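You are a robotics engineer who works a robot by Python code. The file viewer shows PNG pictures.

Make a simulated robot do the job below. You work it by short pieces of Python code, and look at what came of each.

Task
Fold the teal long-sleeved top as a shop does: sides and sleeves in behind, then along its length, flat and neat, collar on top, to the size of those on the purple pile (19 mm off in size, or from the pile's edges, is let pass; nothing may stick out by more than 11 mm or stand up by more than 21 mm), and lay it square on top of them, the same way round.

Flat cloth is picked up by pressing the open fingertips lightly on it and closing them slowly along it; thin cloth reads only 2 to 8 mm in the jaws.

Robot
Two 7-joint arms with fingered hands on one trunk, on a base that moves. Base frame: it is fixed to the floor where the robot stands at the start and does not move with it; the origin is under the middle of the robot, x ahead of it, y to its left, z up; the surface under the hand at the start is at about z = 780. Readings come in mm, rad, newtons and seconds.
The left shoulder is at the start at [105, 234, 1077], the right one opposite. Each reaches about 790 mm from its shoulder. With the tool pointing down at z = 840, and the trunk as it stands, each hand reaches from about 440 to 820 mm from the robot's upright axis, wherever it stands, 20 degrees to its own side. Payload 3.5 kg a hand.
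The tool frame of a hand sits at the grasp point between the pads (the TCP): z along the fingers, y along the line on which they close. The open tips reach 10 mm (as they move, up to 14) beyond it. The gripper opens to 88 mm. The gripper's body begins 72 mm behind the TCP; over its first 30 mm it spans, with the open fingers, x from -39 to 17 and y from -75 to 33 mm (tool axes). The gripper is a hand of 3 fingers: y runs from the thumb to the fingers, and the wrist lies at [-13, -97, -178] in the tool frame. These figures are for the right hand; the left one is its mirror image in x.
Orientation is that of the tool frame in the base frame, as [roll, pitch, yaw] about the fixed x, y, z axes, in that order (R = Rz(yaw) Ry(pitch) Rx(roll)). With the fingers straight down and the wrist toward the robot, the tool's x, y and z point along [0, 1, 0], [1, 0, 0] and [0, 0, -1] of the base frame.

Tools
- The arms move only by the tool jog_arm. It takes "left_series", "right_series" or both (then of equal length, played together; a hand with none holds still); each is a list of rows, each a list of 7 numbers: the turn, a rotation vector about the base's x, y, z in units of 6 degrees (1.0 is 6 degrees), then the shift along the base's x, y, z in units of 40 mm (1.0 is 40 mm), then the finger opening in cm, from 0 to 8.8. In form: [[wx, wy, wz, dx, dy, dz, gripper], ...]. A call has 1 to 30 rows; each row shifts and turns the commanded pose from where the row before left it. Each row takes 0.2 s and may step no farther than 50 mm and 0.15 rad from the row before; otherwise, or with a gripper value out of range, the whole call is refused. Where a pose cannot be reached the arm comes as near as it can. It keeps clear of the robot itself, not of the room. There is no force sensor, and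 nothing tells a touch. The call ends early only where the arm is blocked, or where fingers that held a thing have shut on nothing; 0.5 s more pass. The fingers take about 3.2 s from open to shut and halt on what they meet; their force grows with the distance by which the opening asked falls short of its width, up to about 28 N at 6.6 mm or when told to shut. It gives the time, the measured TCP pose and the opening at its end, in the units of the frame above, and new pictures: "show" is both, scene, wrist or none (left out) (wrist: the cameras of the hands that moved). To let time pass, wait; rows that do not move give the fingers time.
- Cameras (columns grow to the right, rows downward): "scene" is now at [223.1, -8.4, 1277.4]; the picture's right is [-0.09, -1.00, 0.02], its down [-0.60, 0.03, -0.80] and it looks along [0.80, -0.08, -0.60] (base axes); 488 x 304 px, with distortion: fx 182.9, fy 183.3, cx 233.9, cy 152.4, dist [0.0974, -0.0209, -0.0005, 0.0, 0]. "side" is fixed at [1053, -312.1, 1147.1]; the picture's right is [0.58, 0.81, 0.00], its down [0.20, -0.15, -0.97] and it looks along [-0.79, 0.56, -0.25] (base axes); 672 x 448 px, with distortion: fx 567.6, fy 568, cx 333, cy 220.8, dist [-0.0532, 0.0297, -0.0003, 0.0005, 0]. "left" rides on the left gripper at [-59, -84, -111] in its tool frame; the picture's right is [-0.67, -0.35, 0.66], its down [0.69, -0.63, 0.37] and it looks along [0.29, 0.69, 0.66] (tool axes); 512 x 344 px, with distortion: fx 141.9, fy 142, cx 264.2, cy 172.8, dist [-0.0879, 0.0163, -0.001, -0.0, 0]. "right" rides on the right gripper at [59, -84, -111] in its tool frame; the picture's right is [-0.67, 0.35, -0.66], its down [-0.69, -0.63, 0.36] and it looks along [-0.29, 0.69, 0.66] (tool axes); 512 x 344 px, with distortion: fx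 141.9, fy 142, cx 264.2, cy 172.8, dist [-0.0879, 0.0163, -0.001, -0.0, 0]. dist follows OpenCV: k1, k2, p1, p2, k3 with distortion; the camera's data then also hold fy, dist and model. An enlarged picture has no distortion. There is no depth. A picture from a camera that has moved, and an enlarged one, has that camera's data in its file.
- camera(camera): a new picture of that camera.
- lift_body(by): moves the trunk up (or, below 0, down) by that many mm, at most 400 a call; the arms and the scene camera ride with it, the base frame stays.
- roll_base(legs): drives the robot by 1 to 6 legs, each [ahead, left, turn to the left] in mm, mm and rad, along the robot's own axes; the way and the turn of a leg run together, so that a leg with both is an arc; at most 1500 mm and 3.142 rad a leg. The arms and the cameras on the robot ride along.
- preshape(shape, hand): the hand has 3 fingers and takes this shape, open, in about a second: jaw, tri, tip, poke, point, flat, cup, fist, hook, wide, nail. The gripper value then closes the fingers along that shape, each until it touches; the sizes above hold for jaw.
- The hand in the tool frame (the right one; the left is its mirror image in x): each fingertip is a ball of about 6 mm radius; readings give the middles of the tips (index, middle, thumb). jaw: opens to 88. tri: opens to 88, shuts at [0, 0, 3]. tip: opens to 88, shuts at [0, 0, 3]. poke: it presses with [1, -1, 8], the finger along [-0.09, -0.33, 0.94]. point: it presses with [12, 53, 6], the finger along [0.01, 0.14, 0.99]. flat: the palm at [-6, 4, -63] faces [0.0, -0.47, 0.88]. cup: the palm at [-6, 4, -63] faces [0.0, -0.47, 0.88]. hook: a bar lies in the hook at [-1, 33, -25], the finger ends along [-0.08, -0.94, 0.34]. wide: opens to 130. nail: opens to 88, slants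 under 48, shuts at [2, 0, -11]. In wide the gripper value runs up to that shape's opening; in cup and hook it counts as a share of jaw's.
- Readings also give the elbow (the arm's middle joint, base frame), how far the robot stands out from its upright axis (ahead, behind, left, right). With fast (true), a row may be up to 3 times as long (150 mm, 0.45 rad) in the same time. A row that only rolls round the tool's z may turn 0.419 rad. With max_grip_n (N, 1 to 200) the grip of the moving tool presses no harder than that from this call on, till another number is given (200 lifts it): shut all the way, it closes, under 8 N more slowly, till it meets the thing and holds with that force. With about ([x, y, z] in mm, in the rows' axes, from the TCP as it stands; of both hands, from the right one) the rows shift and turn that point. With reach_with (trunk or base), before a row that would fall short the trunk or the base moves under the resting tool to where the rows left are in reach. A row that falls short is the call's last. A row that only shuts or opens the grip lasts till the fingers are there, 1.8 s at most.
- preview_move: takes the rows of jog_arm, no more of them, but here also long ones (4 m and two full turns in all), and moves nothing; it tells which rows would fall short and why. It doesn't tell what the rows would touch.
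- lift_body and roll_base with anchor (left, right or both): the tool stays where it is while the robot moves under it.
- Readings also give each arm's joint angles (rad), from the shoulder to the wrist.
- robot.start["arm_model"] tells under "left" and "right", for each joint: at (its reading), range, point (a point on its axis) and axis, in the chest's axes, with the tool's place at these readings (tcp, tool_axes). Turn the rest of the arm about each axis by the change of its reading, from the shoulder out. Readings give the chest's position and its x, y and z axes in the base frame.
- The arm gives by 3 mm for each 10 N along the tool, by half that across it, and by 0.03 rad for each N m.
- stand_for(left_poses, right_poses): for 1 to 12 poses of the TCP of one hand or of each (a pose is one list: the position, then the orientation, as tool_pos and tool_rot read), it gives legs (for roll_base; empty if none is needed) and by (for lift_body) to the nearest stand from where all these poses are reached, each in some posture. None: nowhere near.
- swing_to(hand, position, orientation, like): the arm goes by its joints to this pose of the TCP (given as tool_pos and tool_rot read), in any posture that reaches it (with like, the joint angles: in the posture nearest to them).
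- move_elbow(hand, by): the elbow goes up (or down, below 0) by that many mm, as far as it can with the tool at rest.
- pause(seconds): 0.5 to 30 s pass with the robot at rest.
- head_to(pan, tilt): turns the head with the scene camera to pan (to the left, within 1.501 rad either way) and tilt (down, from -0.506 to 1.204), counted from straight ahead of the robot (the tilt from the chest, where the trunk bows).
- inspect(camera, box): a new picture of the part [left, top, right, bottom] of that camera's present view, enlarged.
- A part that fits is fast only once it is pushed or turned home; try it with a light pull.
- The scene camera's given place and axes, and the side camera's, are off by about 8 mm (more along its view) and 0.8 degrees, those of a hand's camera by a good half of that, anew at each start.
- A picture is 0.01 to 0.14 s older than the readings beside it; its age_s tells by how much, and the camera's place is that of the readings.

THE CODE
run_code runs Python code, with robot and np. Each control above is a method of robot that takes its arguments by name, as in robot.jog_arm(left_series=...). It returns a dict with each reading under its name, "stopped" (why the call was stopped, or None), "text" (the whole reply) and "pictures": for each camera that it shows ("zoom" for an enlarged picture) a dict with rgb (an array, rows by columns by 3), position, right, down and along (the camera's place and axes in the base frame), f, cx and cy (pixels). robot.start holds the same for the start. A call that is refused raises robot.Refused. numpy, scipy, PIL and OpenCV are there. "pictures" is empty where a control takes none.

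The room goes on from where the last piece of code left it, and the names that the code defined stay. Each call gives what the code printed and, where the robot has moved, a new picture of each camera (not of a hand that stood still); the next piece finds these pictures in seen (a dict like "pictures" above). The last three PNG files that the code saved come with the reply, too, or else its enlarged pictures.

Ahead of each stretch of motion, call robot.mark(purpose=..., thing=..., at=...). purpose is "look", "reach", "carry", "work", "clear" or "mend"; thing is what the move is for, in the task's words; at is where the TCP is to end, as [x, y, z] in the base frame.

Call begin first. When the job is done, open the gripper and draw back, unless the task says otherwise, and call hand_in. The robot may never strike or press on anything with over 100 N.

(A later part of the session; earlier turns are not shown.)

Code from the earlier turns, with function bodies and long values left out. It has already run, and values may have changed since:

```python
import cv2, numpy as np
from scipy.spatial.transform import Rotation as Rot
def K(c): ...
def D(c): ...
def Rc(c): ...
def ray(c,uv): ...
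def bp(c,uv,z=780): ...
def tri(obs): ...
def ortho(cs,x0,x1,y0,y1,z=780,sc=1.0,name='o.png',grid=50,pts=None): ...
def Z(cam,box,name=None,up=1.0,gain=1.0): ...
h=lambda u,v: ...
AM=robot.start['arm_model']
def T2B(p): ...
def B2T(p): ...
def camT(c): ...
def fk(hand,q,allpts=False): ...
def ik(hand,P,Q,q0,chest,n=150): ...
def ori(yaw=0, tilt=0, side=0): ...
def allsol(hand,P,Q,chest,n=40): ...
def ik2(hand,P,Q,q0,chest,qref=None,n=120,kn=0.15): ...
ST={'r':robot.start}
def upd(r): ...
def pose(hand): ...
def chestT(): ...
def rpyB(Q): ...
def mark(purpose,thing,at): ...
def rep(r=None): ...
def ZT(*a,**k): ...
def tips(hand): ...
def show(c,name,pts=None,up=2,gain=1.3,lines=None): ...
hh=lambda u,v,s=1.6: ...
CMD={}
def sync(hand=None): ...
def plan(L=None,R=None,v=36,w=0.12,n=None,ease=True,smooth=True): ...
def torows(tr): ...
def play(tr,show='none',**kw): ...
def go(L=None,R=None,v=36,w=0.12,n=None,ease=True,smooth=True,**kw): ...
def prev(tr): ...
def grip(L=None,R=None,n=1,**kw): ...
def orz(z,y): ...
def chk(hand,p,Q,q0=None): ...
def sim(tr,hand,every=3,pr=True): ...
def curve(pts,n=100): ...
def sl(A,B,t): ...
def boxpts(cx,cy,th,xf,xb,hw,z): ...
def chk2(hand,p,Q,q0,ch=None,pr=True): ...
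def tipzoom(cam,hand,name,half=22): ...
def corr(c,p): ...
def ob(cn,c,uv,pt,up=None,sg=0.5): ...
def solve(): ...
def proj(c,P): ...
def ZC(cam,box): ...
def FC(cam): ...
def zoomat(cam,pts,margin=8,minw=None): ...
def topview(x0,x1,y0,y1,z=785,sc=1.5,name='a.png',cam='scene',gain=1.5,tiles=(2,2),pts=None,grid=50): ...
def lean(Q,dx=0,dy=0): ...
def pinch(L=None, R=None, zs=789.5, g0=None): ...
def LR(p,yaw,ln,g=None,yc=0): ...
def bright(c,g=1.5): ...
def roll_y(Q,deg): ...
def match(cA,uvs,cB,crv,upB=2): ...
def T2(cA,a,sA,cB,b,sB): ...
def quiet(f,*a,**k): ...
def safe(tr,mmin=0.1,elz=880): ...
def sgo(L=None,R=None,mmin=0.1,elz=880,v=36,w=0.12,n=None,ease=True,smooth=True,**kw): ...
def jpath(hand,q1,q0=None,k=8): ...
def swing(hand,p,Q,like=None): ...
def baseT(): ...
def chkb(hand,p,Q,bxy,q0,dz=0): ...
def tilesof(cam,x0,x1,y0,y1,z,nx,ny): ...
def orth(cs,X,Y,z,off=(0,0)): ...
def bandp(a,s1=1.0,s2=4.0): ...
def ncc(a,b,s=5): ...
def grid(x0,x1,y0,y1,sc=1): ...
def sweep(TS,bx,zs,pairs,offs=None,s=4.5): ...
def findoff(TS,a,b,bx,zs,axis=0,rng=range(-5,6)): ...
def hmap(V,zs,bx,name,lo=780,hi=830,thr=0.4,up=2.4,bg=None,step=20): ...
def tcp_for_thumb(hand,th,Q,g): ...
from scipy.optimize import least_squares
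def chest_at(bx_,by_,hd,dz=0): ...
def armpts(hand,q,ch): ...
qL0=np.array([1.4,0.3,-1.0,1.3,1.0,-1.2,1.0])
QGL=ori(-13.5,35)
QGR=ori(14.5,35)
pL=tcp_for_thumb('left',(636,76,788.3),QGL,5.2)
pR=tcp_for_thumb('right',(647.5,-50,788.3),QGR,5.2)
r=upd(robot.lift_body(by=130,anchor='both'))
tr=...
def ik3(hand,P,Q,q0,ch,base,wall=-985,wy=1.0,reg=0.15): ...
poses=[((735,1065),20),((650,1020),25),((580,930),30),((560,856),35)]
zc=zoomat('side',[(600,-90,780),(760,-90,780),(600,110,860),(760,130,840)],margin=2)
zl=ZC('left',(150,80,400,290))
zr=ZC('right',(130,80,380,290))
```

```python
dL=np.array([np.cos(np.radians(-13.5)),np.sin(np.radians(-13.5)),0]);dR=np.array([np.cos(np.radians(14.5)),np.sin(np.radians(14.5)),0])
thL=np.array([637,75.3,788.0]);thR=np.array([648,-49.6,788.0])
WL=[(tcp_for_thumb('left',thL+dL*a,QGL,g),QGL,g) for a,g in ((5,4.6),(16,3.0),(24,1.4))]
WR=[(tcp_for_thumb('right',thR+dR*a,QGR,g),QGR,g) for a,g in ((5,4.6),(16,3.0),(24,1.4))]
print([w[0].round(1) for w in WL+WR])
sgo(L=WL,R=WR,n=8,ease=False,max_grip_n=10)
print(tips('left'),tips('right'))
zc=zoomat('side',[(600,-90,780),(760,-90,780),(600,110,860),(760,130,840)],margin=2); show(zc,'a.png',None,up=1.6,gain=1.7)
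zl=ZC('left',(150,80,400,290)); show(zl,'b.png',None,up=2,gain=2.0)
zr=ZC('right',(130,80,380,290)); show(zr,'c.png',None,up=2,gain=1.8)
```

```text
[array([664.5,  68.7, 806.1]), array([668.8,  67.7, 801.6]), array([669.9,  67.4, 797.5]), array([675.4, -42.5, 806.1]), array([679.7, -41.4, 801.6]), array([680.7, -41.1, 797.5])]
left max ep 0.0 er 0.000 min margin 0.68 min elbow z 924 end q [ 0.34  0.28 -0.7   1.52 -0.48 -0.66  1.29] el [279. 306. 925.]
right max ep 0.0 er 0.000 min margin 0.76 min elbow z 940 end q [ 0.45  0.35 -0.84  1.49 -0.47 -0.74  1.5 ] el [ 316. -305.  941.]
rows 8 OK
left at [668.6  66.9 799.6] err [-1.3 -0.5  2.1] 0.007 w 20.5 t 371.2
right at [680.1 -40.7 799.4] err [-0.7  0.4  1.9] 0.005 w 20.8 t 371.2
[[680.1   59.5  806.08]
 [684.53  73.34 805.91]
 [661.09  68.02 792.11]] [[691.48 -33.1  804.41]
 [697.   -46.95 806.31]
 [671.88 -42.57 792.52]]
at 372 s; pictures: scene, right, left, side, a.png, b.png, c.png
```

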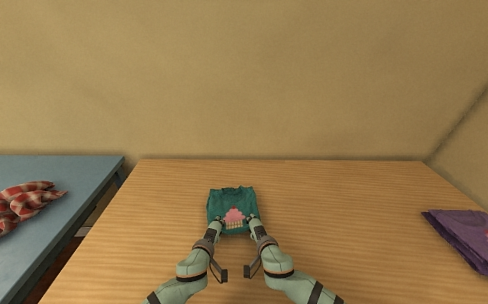

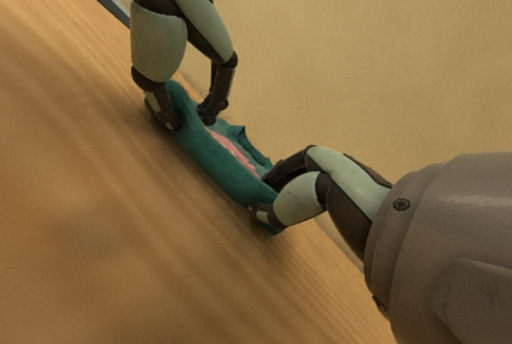

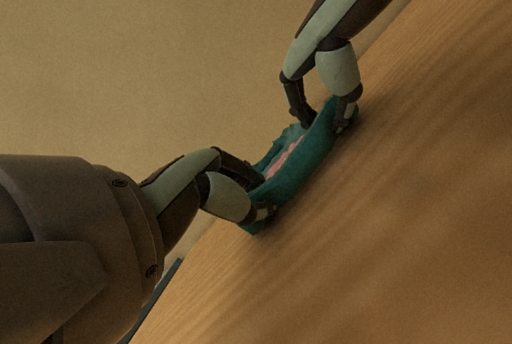

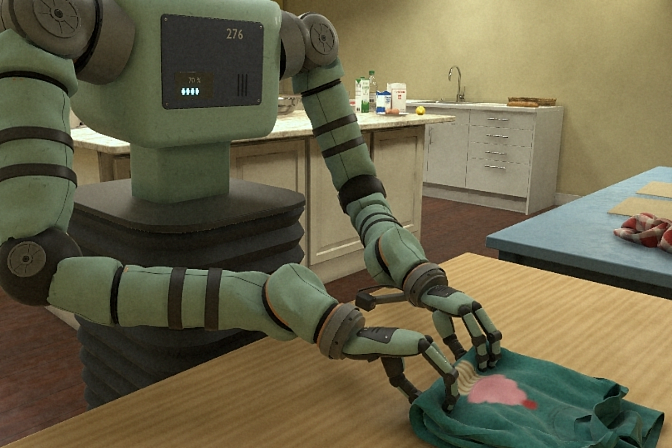

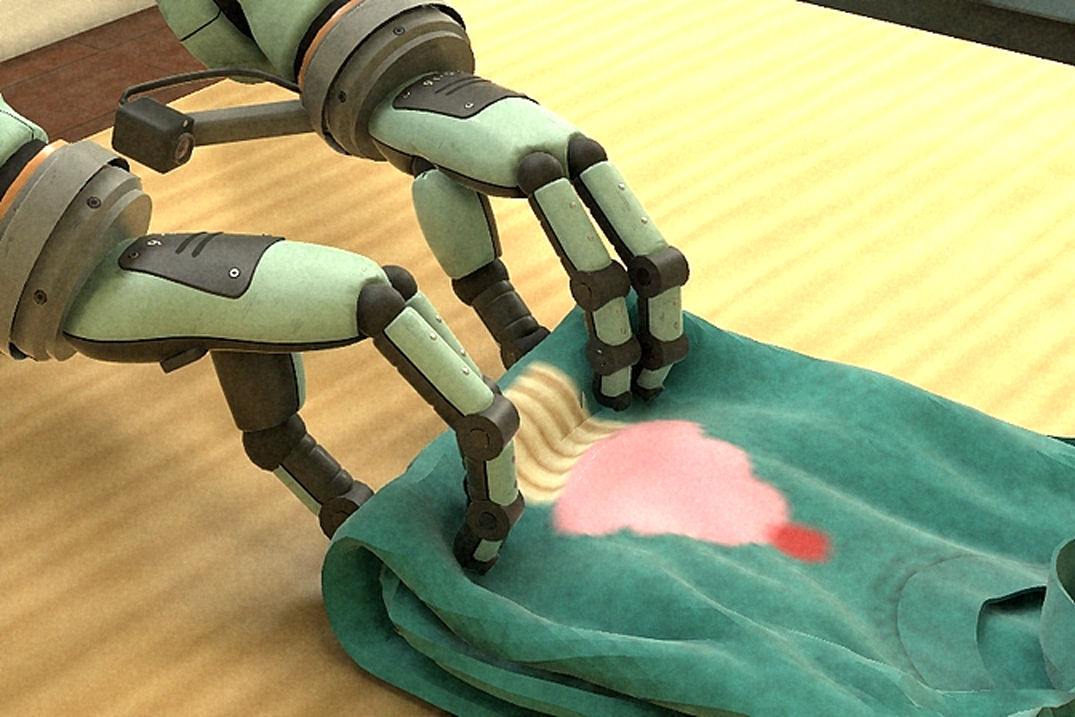

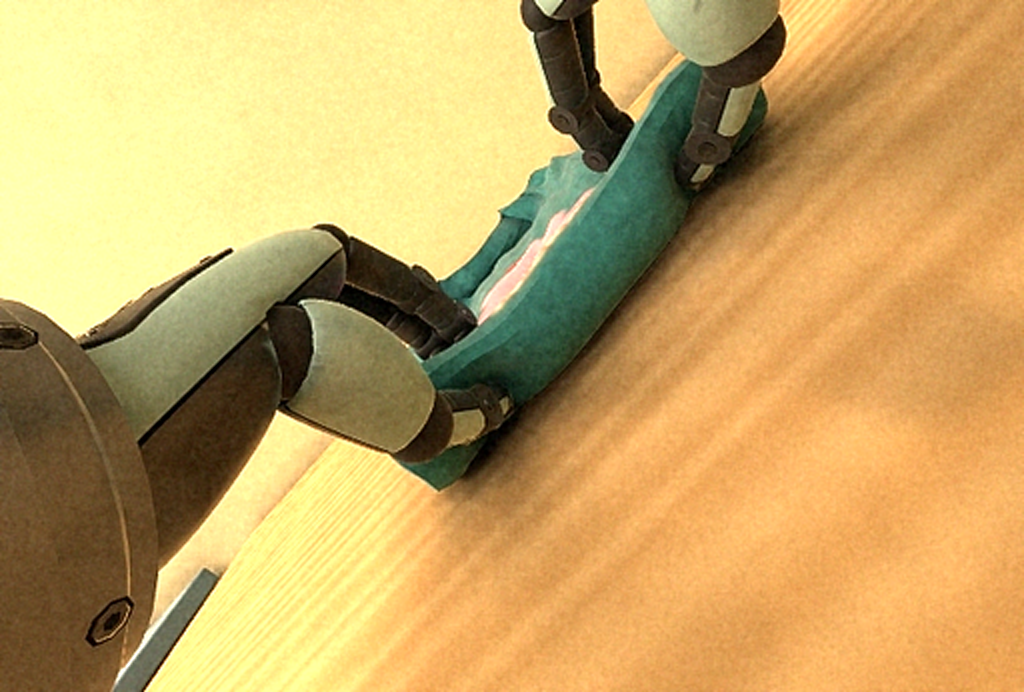

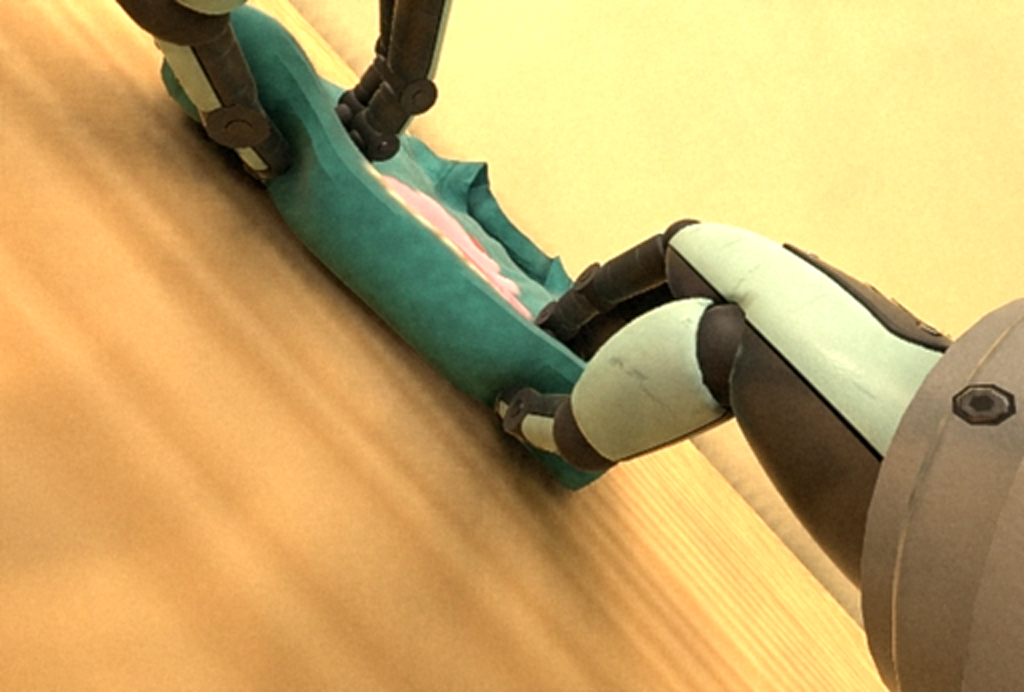

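```python
grip(L=0,R=0,max_grip_n=12)
print(tips('left'),tips('right'))
mark('carry','folded teal top to the purple pile',(560,-728,856))
QL1=ori(-13.5,30);QR1=ori(14.5,30)
sgo(L=[((671,68,825),QGL,0),((684,69,875),QL1,0)],R=[((682,-41,825),QGR,0),((695,-40,875),QR1,0)],v=[9,16])
zc=zoomat('side',[(600,-90,780),(880,-60,780),(600,110,900),(880,130,840)],margin=2); show(zc,'a.png',None,up=1.6,gain=1.7)
zl=FC('left'); show(zl,'b.png',None,up=2,gain=2.0)
zr=FC('right'); show(zr,'c.png',None,up=2,gain=1.8)
```

```text
grip {'left_series': 10.5, 'right_series': 16.5} None t 375.2
[[678.78  58.8  804.2 ]
 [681.73  72.8  804.22]
 [662.68  67.94 793.39]] [[690.34 -32.51 804.82]
 [694.5  -46.41 805.67]
 [671.65 -40.92 792.88]]
left max ep 0.0 er 0.000 min margin 0.68 min elbow z 925 end q [ 0.47  0.36 -0.68  1.73  0.02 -0.99  1.11] el [318. 325. 947.]
right max ep 0.0 er 0.000 min margin 0.75 min elbow z 940 end q [ 0.58  0.43 -0.8   1.69  0.03 -1.02  1.28] el [ 353. -320.  968.]
rows 8 OK
left at [683.5  68.9 876.7] err [-0.5 -0.1  1.7] 0.003 w 9.5 t 377.5
right at [694.8 -39.4 876.1] err [-0.2  0.6  1.1] 0.009 w 13.5 t 377.5
at 378 s; pictures: scene, right, left, side, a.png, b.png, c.png
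```

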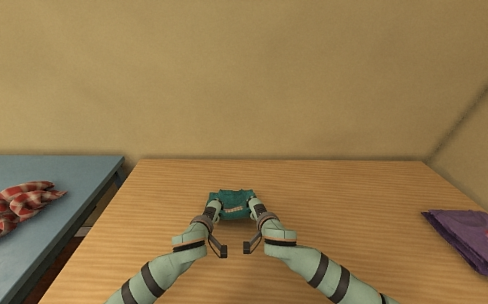

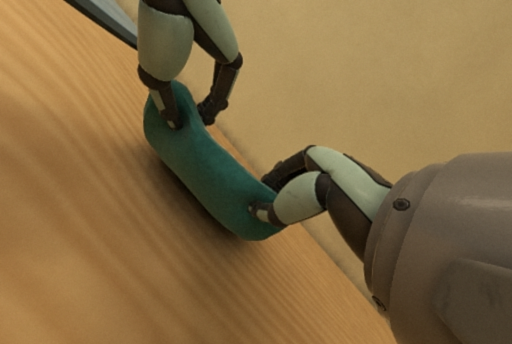

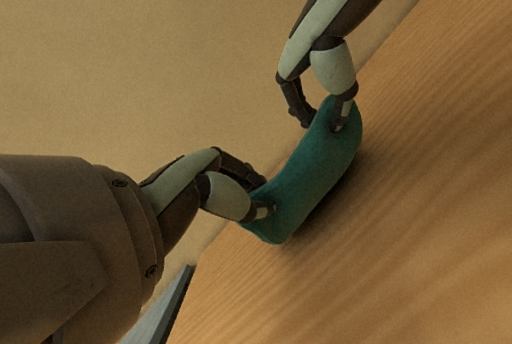

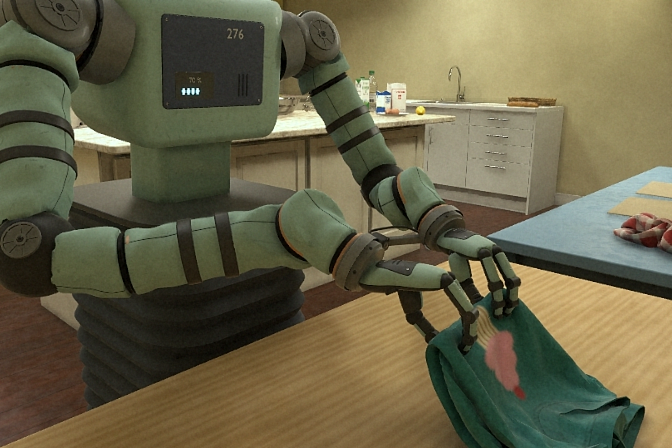

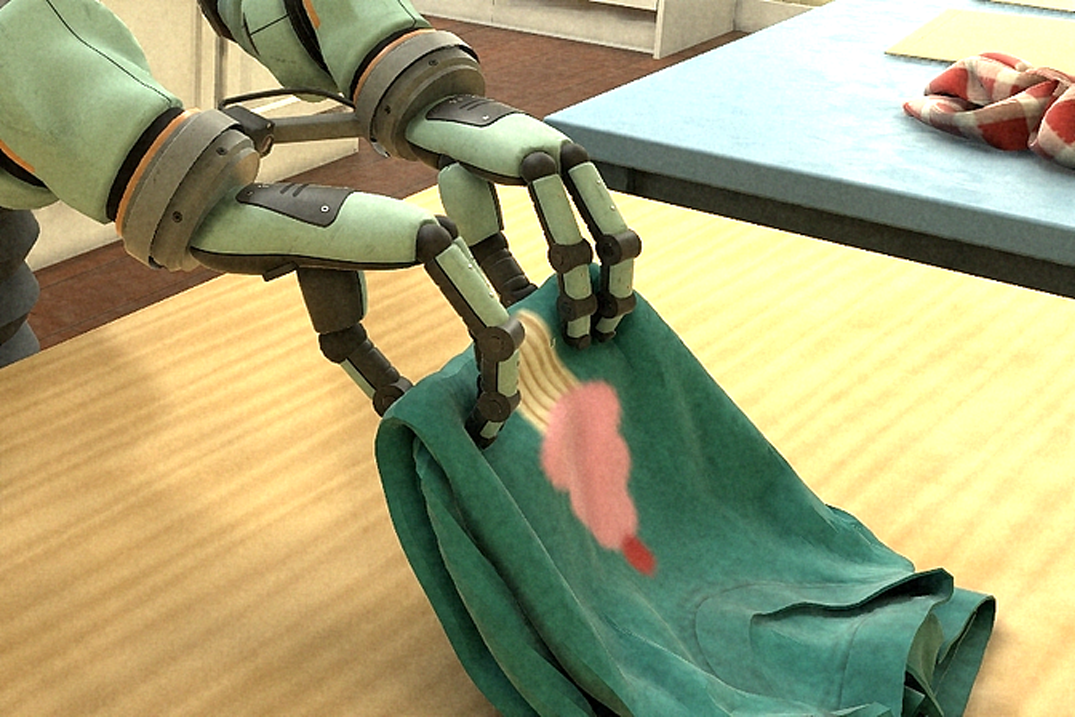

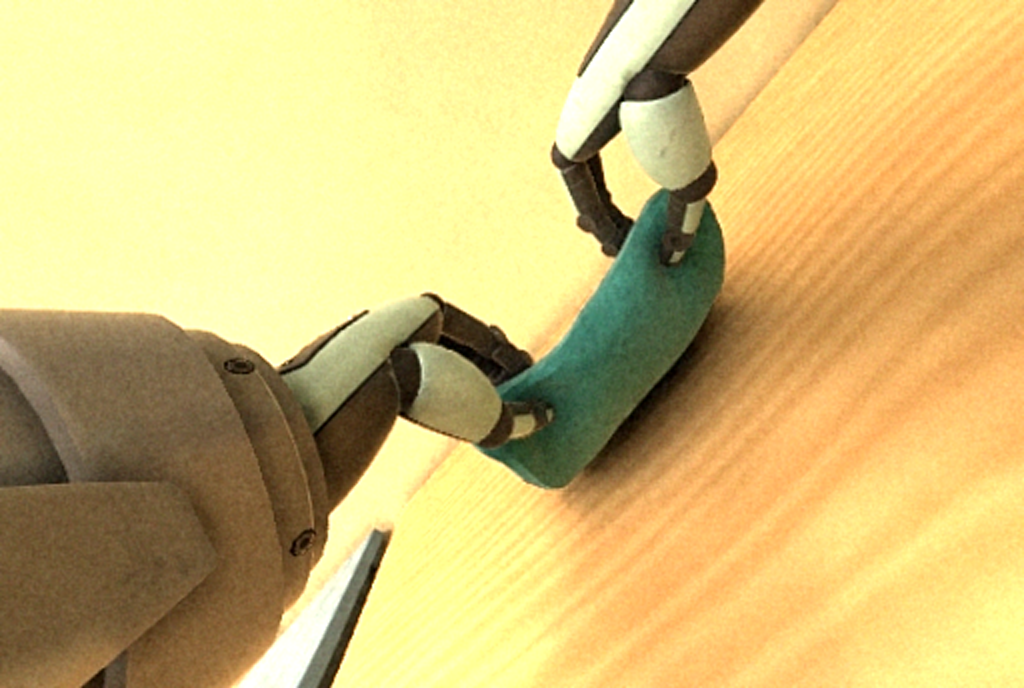

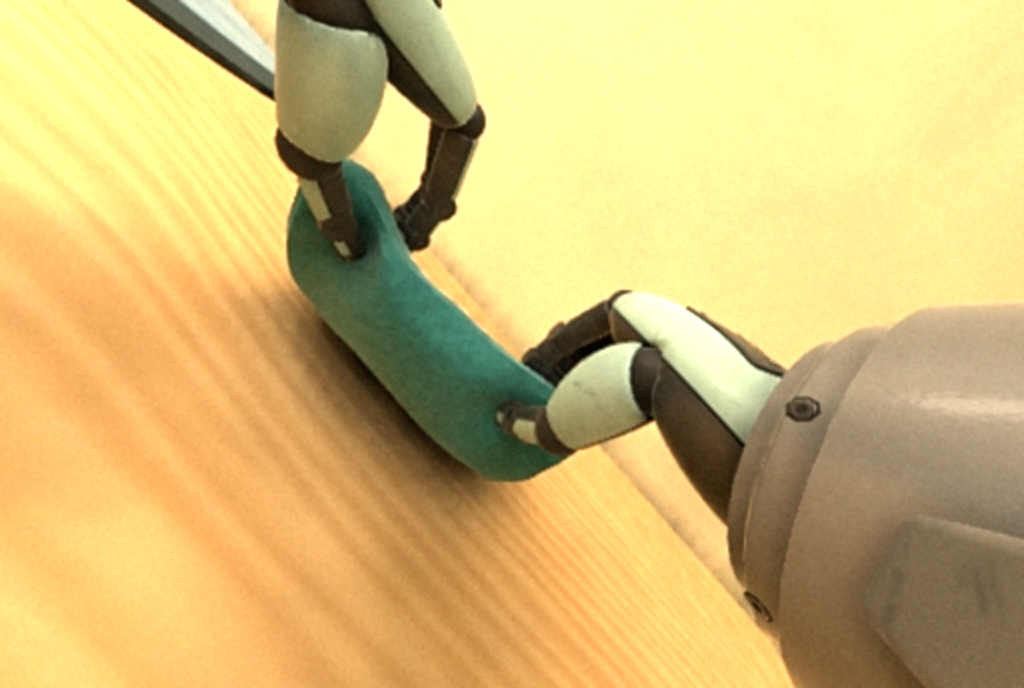

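```python
QL2=ori(-13.5,38);QR2=ori(14.5,38)
sgo(L=[((712,73,945),ori(-13.5,33),0),((730,75,1000),ori(-13.5,36),0),((734,75,1055),QL2,0)],R=[((722,-41,945),ori(14.5,33),0),((740,-40,1000),ori(14.5,36),0),((744,-40,1055),QR2,0)],v=20)
rep()
zc=zoomat('side',[(640,-90,800),(860,-60,800),(640,110,1100),(860,130,1100)],margin=2); show(zc,'a.png',None,up=1.6,gain=1.7)
zl=FC('left'); show(zl,'b.png',None,up=2,gain=2.0)
zr=FC('right'); show(zr,'c.png',None,up=2,gain=1.8)
```

```text
left max ep 0.0 er 0.000 min margin 0.63 min elbow z 948 end q [ 0.74  0.41 -0.52  1.88  0.35 -1.26  1.05] el [ 394.  327. 1002.]
right max ep 0.0 er 0.000 min margin 0.68 min elbow z 969 end q [ 0.84  0.48 -0.64  1.83  0.35 -1.25  1.2 ] el [ 419. -320. 1028.]
rows 11 OK
left at [ 733.9   74.4 1056.8] err [-0.1 -0.6  1.8] 0.004 w 9.2 t 380.3
right at [ 743.9  -39.5 1055.7] err [-0.1  0.5  0.7] 0.008 w 10.8 t 380.3
t 380.3 stopped None
left [ 733.9   74.4 1056.8] y [ 0.76 -0.19  0.62] z [ 0.6  -0.14 -0.79] w 9.2 q [ 0.73  0.39 -0.5   1.9   0.35 -1.28  1.02] el [392. 322. 998.]
right [ 743.9  -39.5 1055.7] y [0.76 0.2  0.62] z [ 0.6   0.15 -0.79] w 10.8 q [ 0.83  0.48 -0.63  1.85  0.35 -1.27  1.18] el [ 418. -319. 1026.]
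at 382 s; pictures: scene, right, left, side, a.png, b.png, c.png
```

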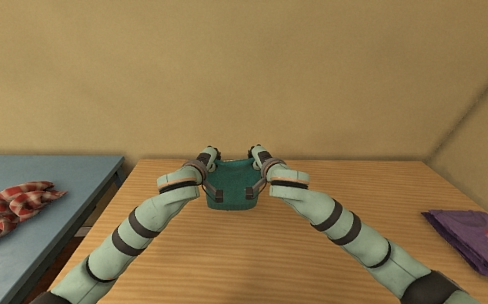

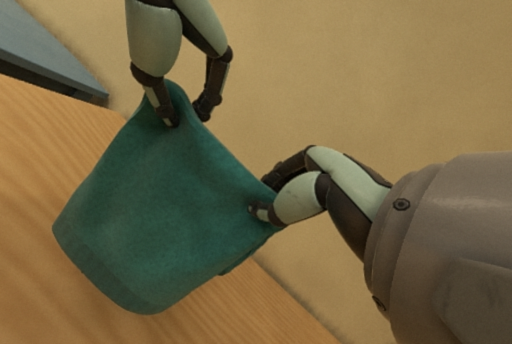

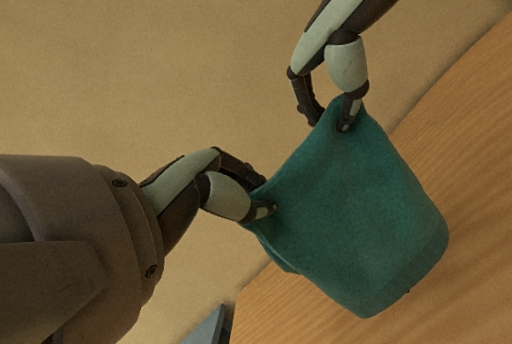

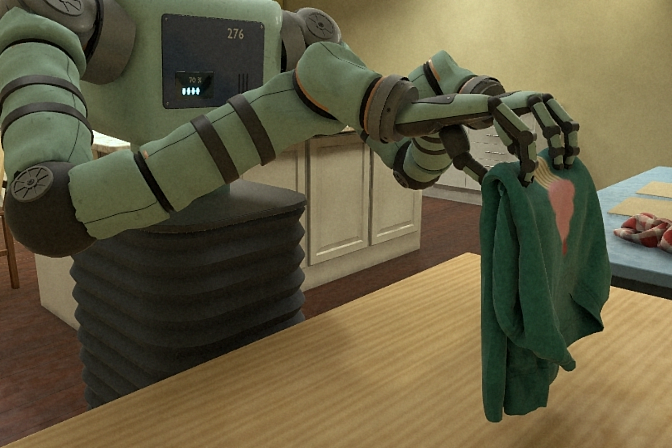

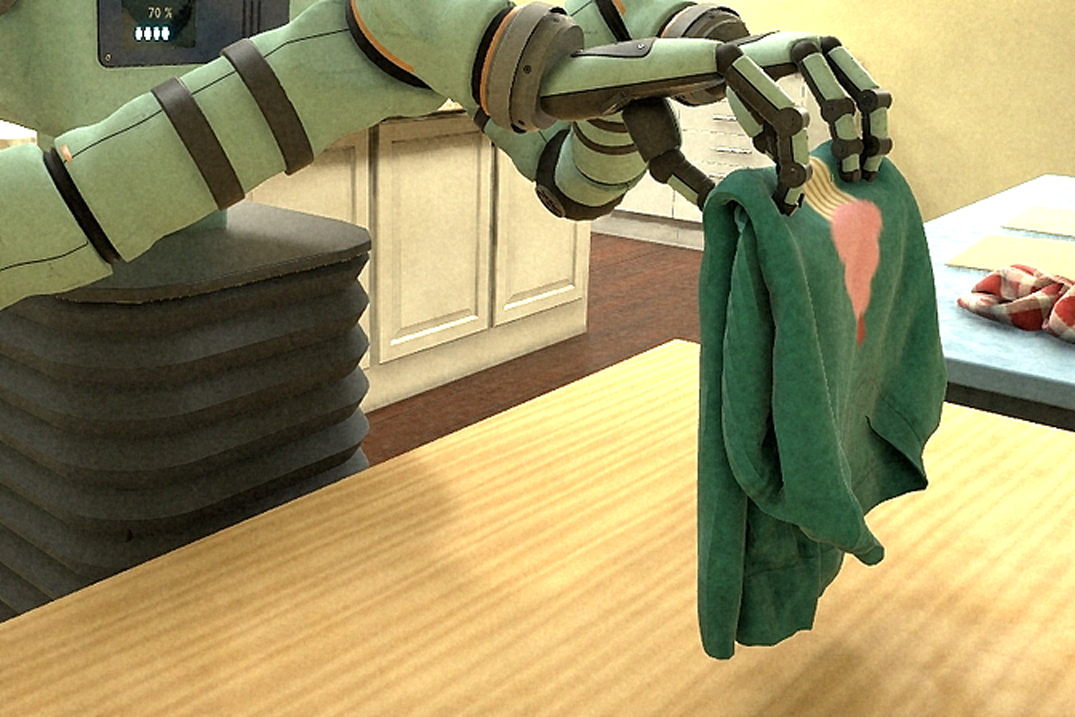

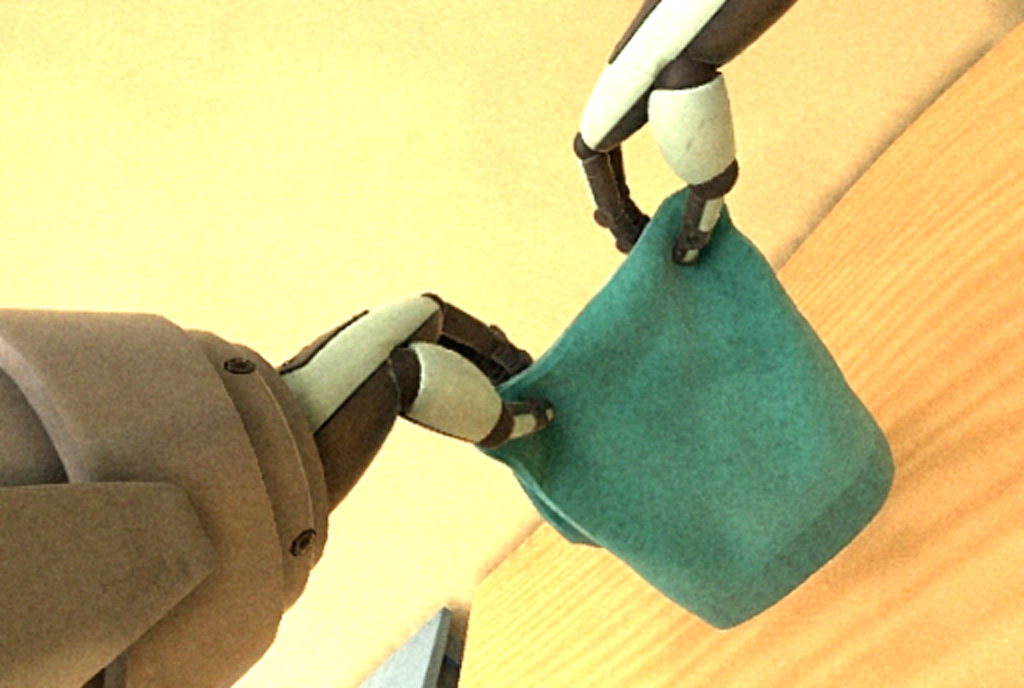

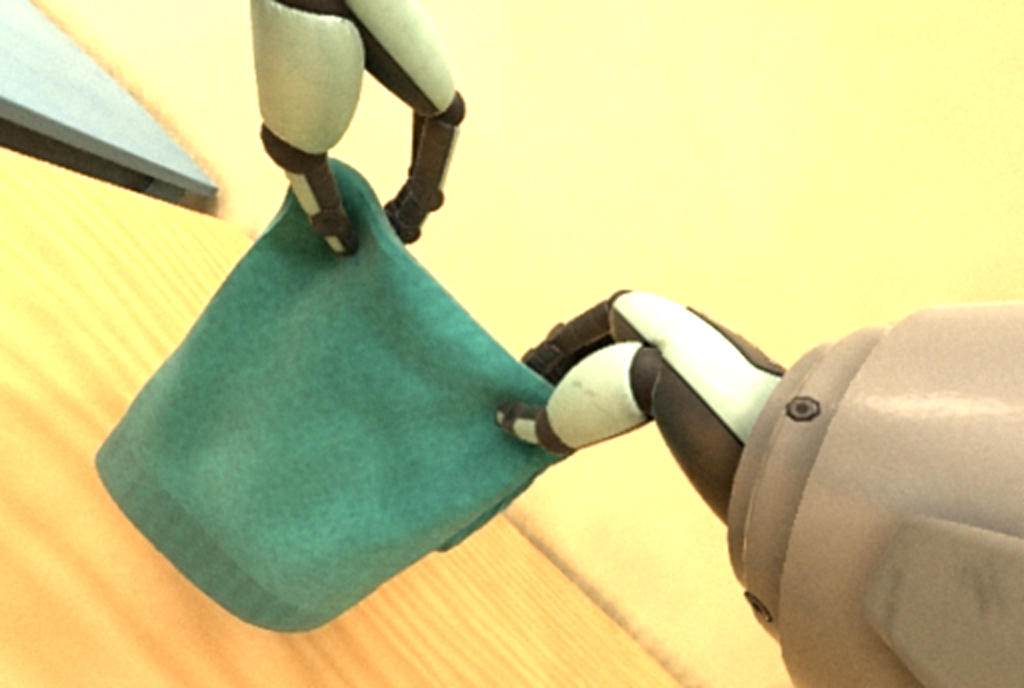

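```python
T2(zc,(715,657),1.6,zr,(300,630),2)
T2(zc,(715,657),1.6,zl,(893,470),2)
T2(zl,(725,628),2,zr,(97,465),2)
T2(zl,(893,470),2,zr,(300,630),2)
r=upd(robot.head_to(pan=-0.75,tilt=0.62))
c=FC('scene'); show(c,'a.png',None,up=2)
topview(480,820,-990,-620,z=830,sc=2.8,name='b.png',gain=1.9,tiles=(2,2))
```

```text
(715, 657) (300, 630) [747.9 -58.  819.7] [0.9 0.9]
(715, 657) (893, 470) [747.5 -56.4 818.8] [0.6 0.6]
(725, 628) (97, 465) [732.1 106.9 838.1] [4.5 4.5]
(893, 470) (300, 630) [752.5 -60.1 809.7] [0.1 0.1]
at 384 s; pictures: scene, side, a.png, b.png
```

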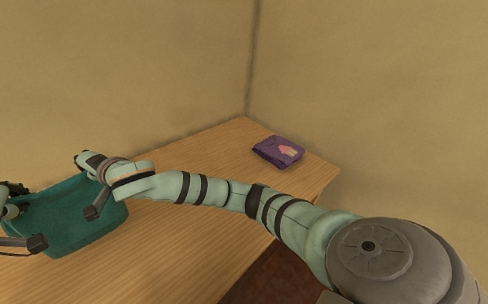

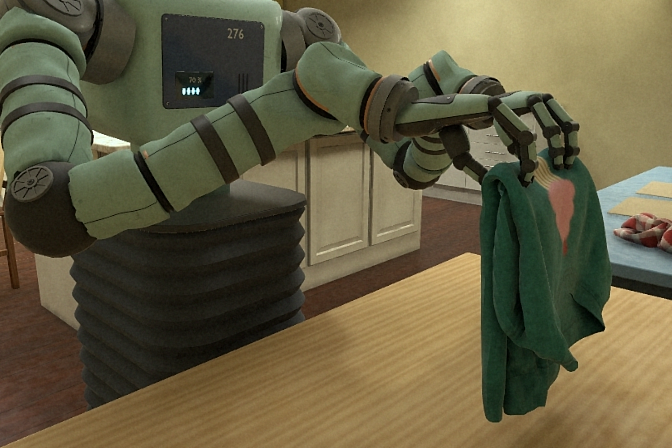

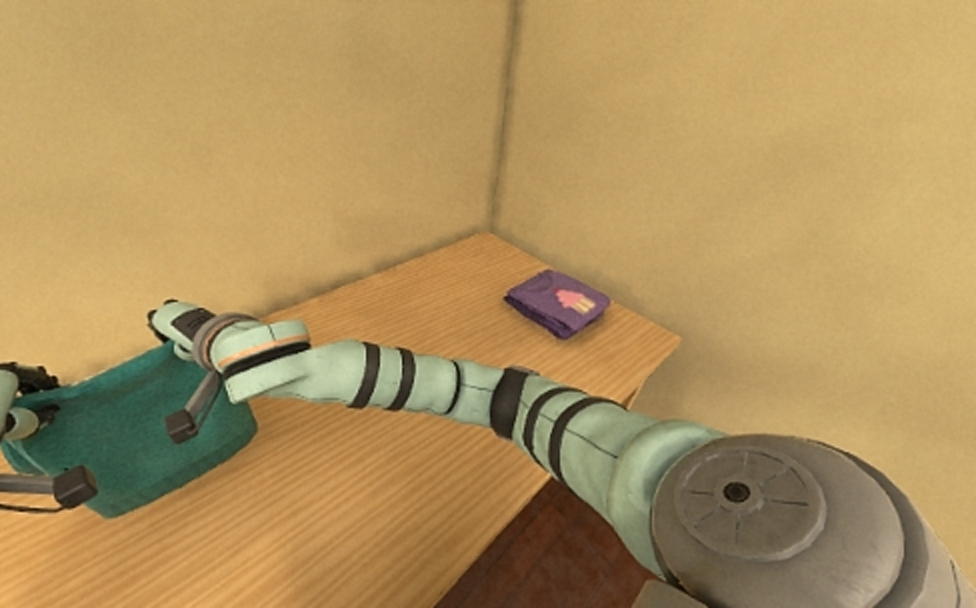

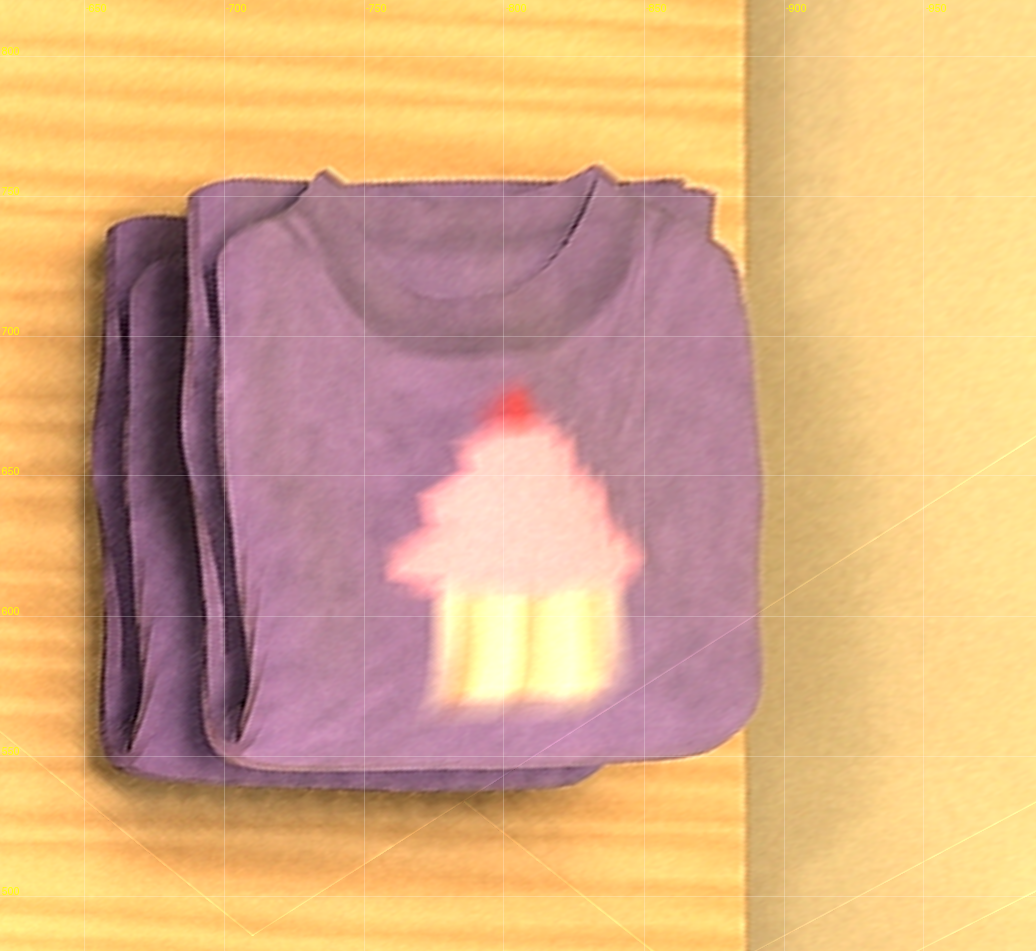

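```python
print(c['position'].round())
for uv in ((494,222),(505,110),(515,10)):
    d=ray(c,np.array([h(*uv)]))[0]
    print([ (c['position']+d*(xx-c['position'][0])/d[0]).round() for xx in (1100,1130)])
print(bp(c,np.array([h(487,233),h(681,338),h(245,318)]),780).round())
zz=ZC('scene',(205,80,385,200)); show(zz,'a.png',None,up=2,gain=1.5)
print(ST['r']['stands out'])
```

```text
[ 265.  -64. 1418.]
[array([1100., -995.,  802.]), array([ 1130., -1028.,   780.])]
[array([1100., -987., 1164.]), array([ 1130., -1020.,  1155.])]
[array([1100., -983., 1384.]), array([ 1130., -1016.,  1383.])]
[[1084. -946.  780.]
 [ 387. -954.  780.]
 [1120. -151.  780.]]
[630.0, 250.0, 380.0, 400.0]
at 384 s; pictures: a.png
```

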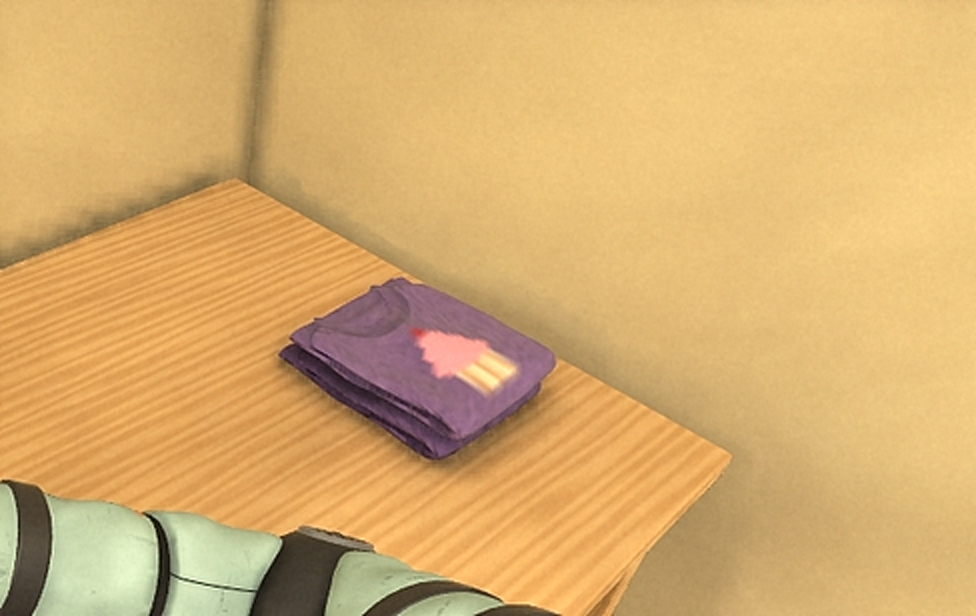

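```python
def sim2(tr,hand,q,ch):
    P,Qs,G=tr[hand];out=[]
    for i in range(1,len(P)):
        q,ep,er,m,el=ik2(hand,P[i],Qs[i],q,ch,None,n=18,kn=0.05)
        out.append((q,ep,er,m,el,armpts(hand,q,ch)[4]))
    return out
def swivel(hand,q,dz,ch=None):
    ch=ch or chestT();p,Q,sh,el,wr=armpts(hand,q,ch);z=el[2]+dz
    def f(x):
        p2,r,sh,el2,wr=armpts(hand,x,ch);return np.r_[p2-p,Rot.from_matrix(Q@r.T).as_rotvec()*200,(el2[2]-z)*0.5]
    return least_squares(f,q).x
LP=[(762,1100,38),(762,1066,38),(715,1040,38),(655,985,37),(608,922,36),(580,880,35),(563,857,35)]
qRn=np.array(ST['r']['right_joint angles']);qLn=np.array(ST['r']['left_joint angles'])
keep=dict(CMD)
for base in ((135,-495,-17),(130,-470,-22),(130,-450,-25),(150,-480,-15)):
  for dz in (0,-30,-50):
    ch=chest_at(*base);q0={'right':swivel('right',qRn,dz),'left':qLn}
    for hd in q0: CMD[hd]=armpts(hd,q0[hd],ch)[:2]
    st={hd:CMD[hd][0]+[0,0,45] for hd in q0}
    tr=plan(L=[(st['left'],None,0)]+[((x,-733,z),ori(-18,t),0) for x,z,t in LP],R=[(st['right'],None,0)]+[((x,-847,z),ori(10,t),0) for x,z,t in LP],v=25)
    txt=''
    for hd in q0:
        s=sim2(tr,hd,q0[hd],ch)
        txt+=' %s ep%.0f m%.2f ely%.0f elz%.0f wry%.0f end el %s'%(hd[0],max(a[1] for a in s),min(a[3] for a in s),min(a[4][1] for a in s),min(a[4][2] for a in s),min(a[5][1] for a in s),s[-1][4].round())
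    print(base,dz,txt)
CMD.update(keep)
```

```text
(135, -495, -17) 0  r ep0 m0.63 ely-977 elz991 wry-892 end el [ 109. -952.  991.] l ep0 m0.36 ely-414 elz950 wry-665 end el [ 378. -378.  950.]
(135, -495, -17) -30  r ep0 m0.64 ely-954 elz976 wry-892 end el [ 104. -936.  976.] l ep0 m0.36 ely-414 elz950 wry-665 end el [ 378. -378.  950.]
(135, -495, -17) -50  r ep0 m0.59 ely-926 elz960 wry-892 end el [ 101. -915.  960.] l ep0 m0.36 ely-414 elz950 wry-665 end el [ 378. -378.  950.]
(130, -470, -22) 0  r ep0 m0.63 ely-952 elz1004 wry-892 end el [ 108. -934. 1004.] l ep0 m0.35 ely-411 elz953 wry-665 end el [ 385. -378.  953.]
(130, -470, -22) -30  r ep0 m0.64 ely-932 elz991 wry-892 end el [ 104. -922.  991.] l ep0 m0.35 ely-411 elz953 wry-665 end el [ 385. -378.  953.]
(130, -470, -22) -50  r ep0 m0.59 ely-907 elz973 wry-892 end el [ 101. -902.  973.] l ep0 m0.35 ely-411 elz953 wry-665 end el [ 385. -378.  953.]
(130, -450, -25) 0  r ep0 m0.63 ely-936 elz1021 wry-892 end el [ 111. -923. 1021.] l ep0 m0.34 ely-409 elz957 wry-665 end el [ 390. -378.  957.]
(130, -450, -25) -30  r ep0 m0.64 ely-917 elz1000 wry-892 end el [ 107. -913. 1008.] l ep0 m0.34 ely-409 elz957 wry-665 end el [ 390. -378.  957.]
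(130, -450, -25) -50  r ep0 m0.59 ely-891 elz980 wry-892 end el [ 102. -889.  983.] l ep0 m0.34 ely-409 elz957 wry-665 end el [ 390. -378.  957.]
(150, -480, -15) 0  r ep0 m0.63 ely-974 elz999 wry-892 end el [ 109. -945.  999.] l ep0 m0.30 ely-409 elz960 wry-665 end el [ 388. -378.  960.]
(150, -480, -15) -30  r ep0 m0.64 ely-950 elz985 wry-892 end el [ 105. -930.  985.] l ep0 m0.30 ely-409 elz960 wry-665 end el [ 388. -378.  960.]
(150, -480, -15) -50  r ep0 m0.59 ely-921 elz966 wry-892 end el [ 100. -908.  966.] l ep0 m0.30 ely-409 elz960 wry-665 end el [ 388. -378.  960.]
at 384 s; pictures: none, as the robot has not moved
```

```python
sgo(L=[((734,75,1100),QL2,0)],R=[((744,-40,1100),QR2,0)],v=16)
r=upd(robot.move_elbow(hand='right',by=-55)); print(r['stopped']); rep()
r=upd(robot.roll_base(legs=[[-20,-268,0]])); sync(); print(r['stopped'],baseT(),r['stands out']); rep()
c=FC('scene'); show(c,'a.png',None,up=2)
topview(480,820,-990,-620,z=832,sc=2.8,name='b.png',gain=1.9,tiles=(2,2))
zr=FC('right'); show(zr,'c.png',None,up=2,gain=1.6)
```

```text
left max ep 0.0 er 0.000 min margin 0.60 min elbow z 1000 end q [ 0.81  0.39 -0.45  1.92  0.46 -1.39  1.02] el [ 411.  317. 1017.]
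right max ep 0.0 er 0.000 min margin 0.65 min elbow z 1028 end q [ 0.91  0.48 -0.58  1.87  0.47 -1.37  1.18] el [ 435. -315. 1045.]
rows 5 OK
left at [ 734.2   74.7 1101.4] err [ 0.2 -0.3  1.4] 0.004 w 9.2 t 385.4
right at [ 744.2  -39.5 1100.5] err [0.2 0.5 0.5] 0.007 w 10.8 t 385.4
None
t 386.3 stopped None
left [ 734.    75.5 1101.4] y [ 0.76 -0.19  0.62] z [ 0.6  -0.15 -0.79] w 9.2 q [ 0.82  0.39 -0.45  1.93  0.47 -1.41  1.02] el [ 412.  317. 1017.]
right [ 744.   -38.7 1100.7] y [0.76 0.21 0.61] z [ 0.59  0.15 -0.79] w 10.8 q [ 0.78  0.2  -0.33  1.88  0.4  -1.4   0.83] el [ 408. -250.  996.]
None (array([ 127.95, -257.79]), 0.209) [630.0, 240.0, 380.0, 320.0]
t 388.9 stopped None
left [ 715.8 -193.1 1101.1] y [ 0.76 -0.19  0.62] z [ 0.6  -0.14 -0.79] w 9.2 q [ 0.82  0.39 -0.45  1.93  0.47 -1.41  1.03] el [ 394.   51. 1016.]
right [ 725.4 -307.3 1100.4] y [0.76 0.2  0.62] z [ 0.6   0.15 -0.79] w 10.8 q [ 0.78  0.21 -0.33  1.88  0.4  -1.4   0.83] el [ 389. -517.  996.]
at 390 s; pictures: scene, right, left, side, a.png, b.png, c.png
```

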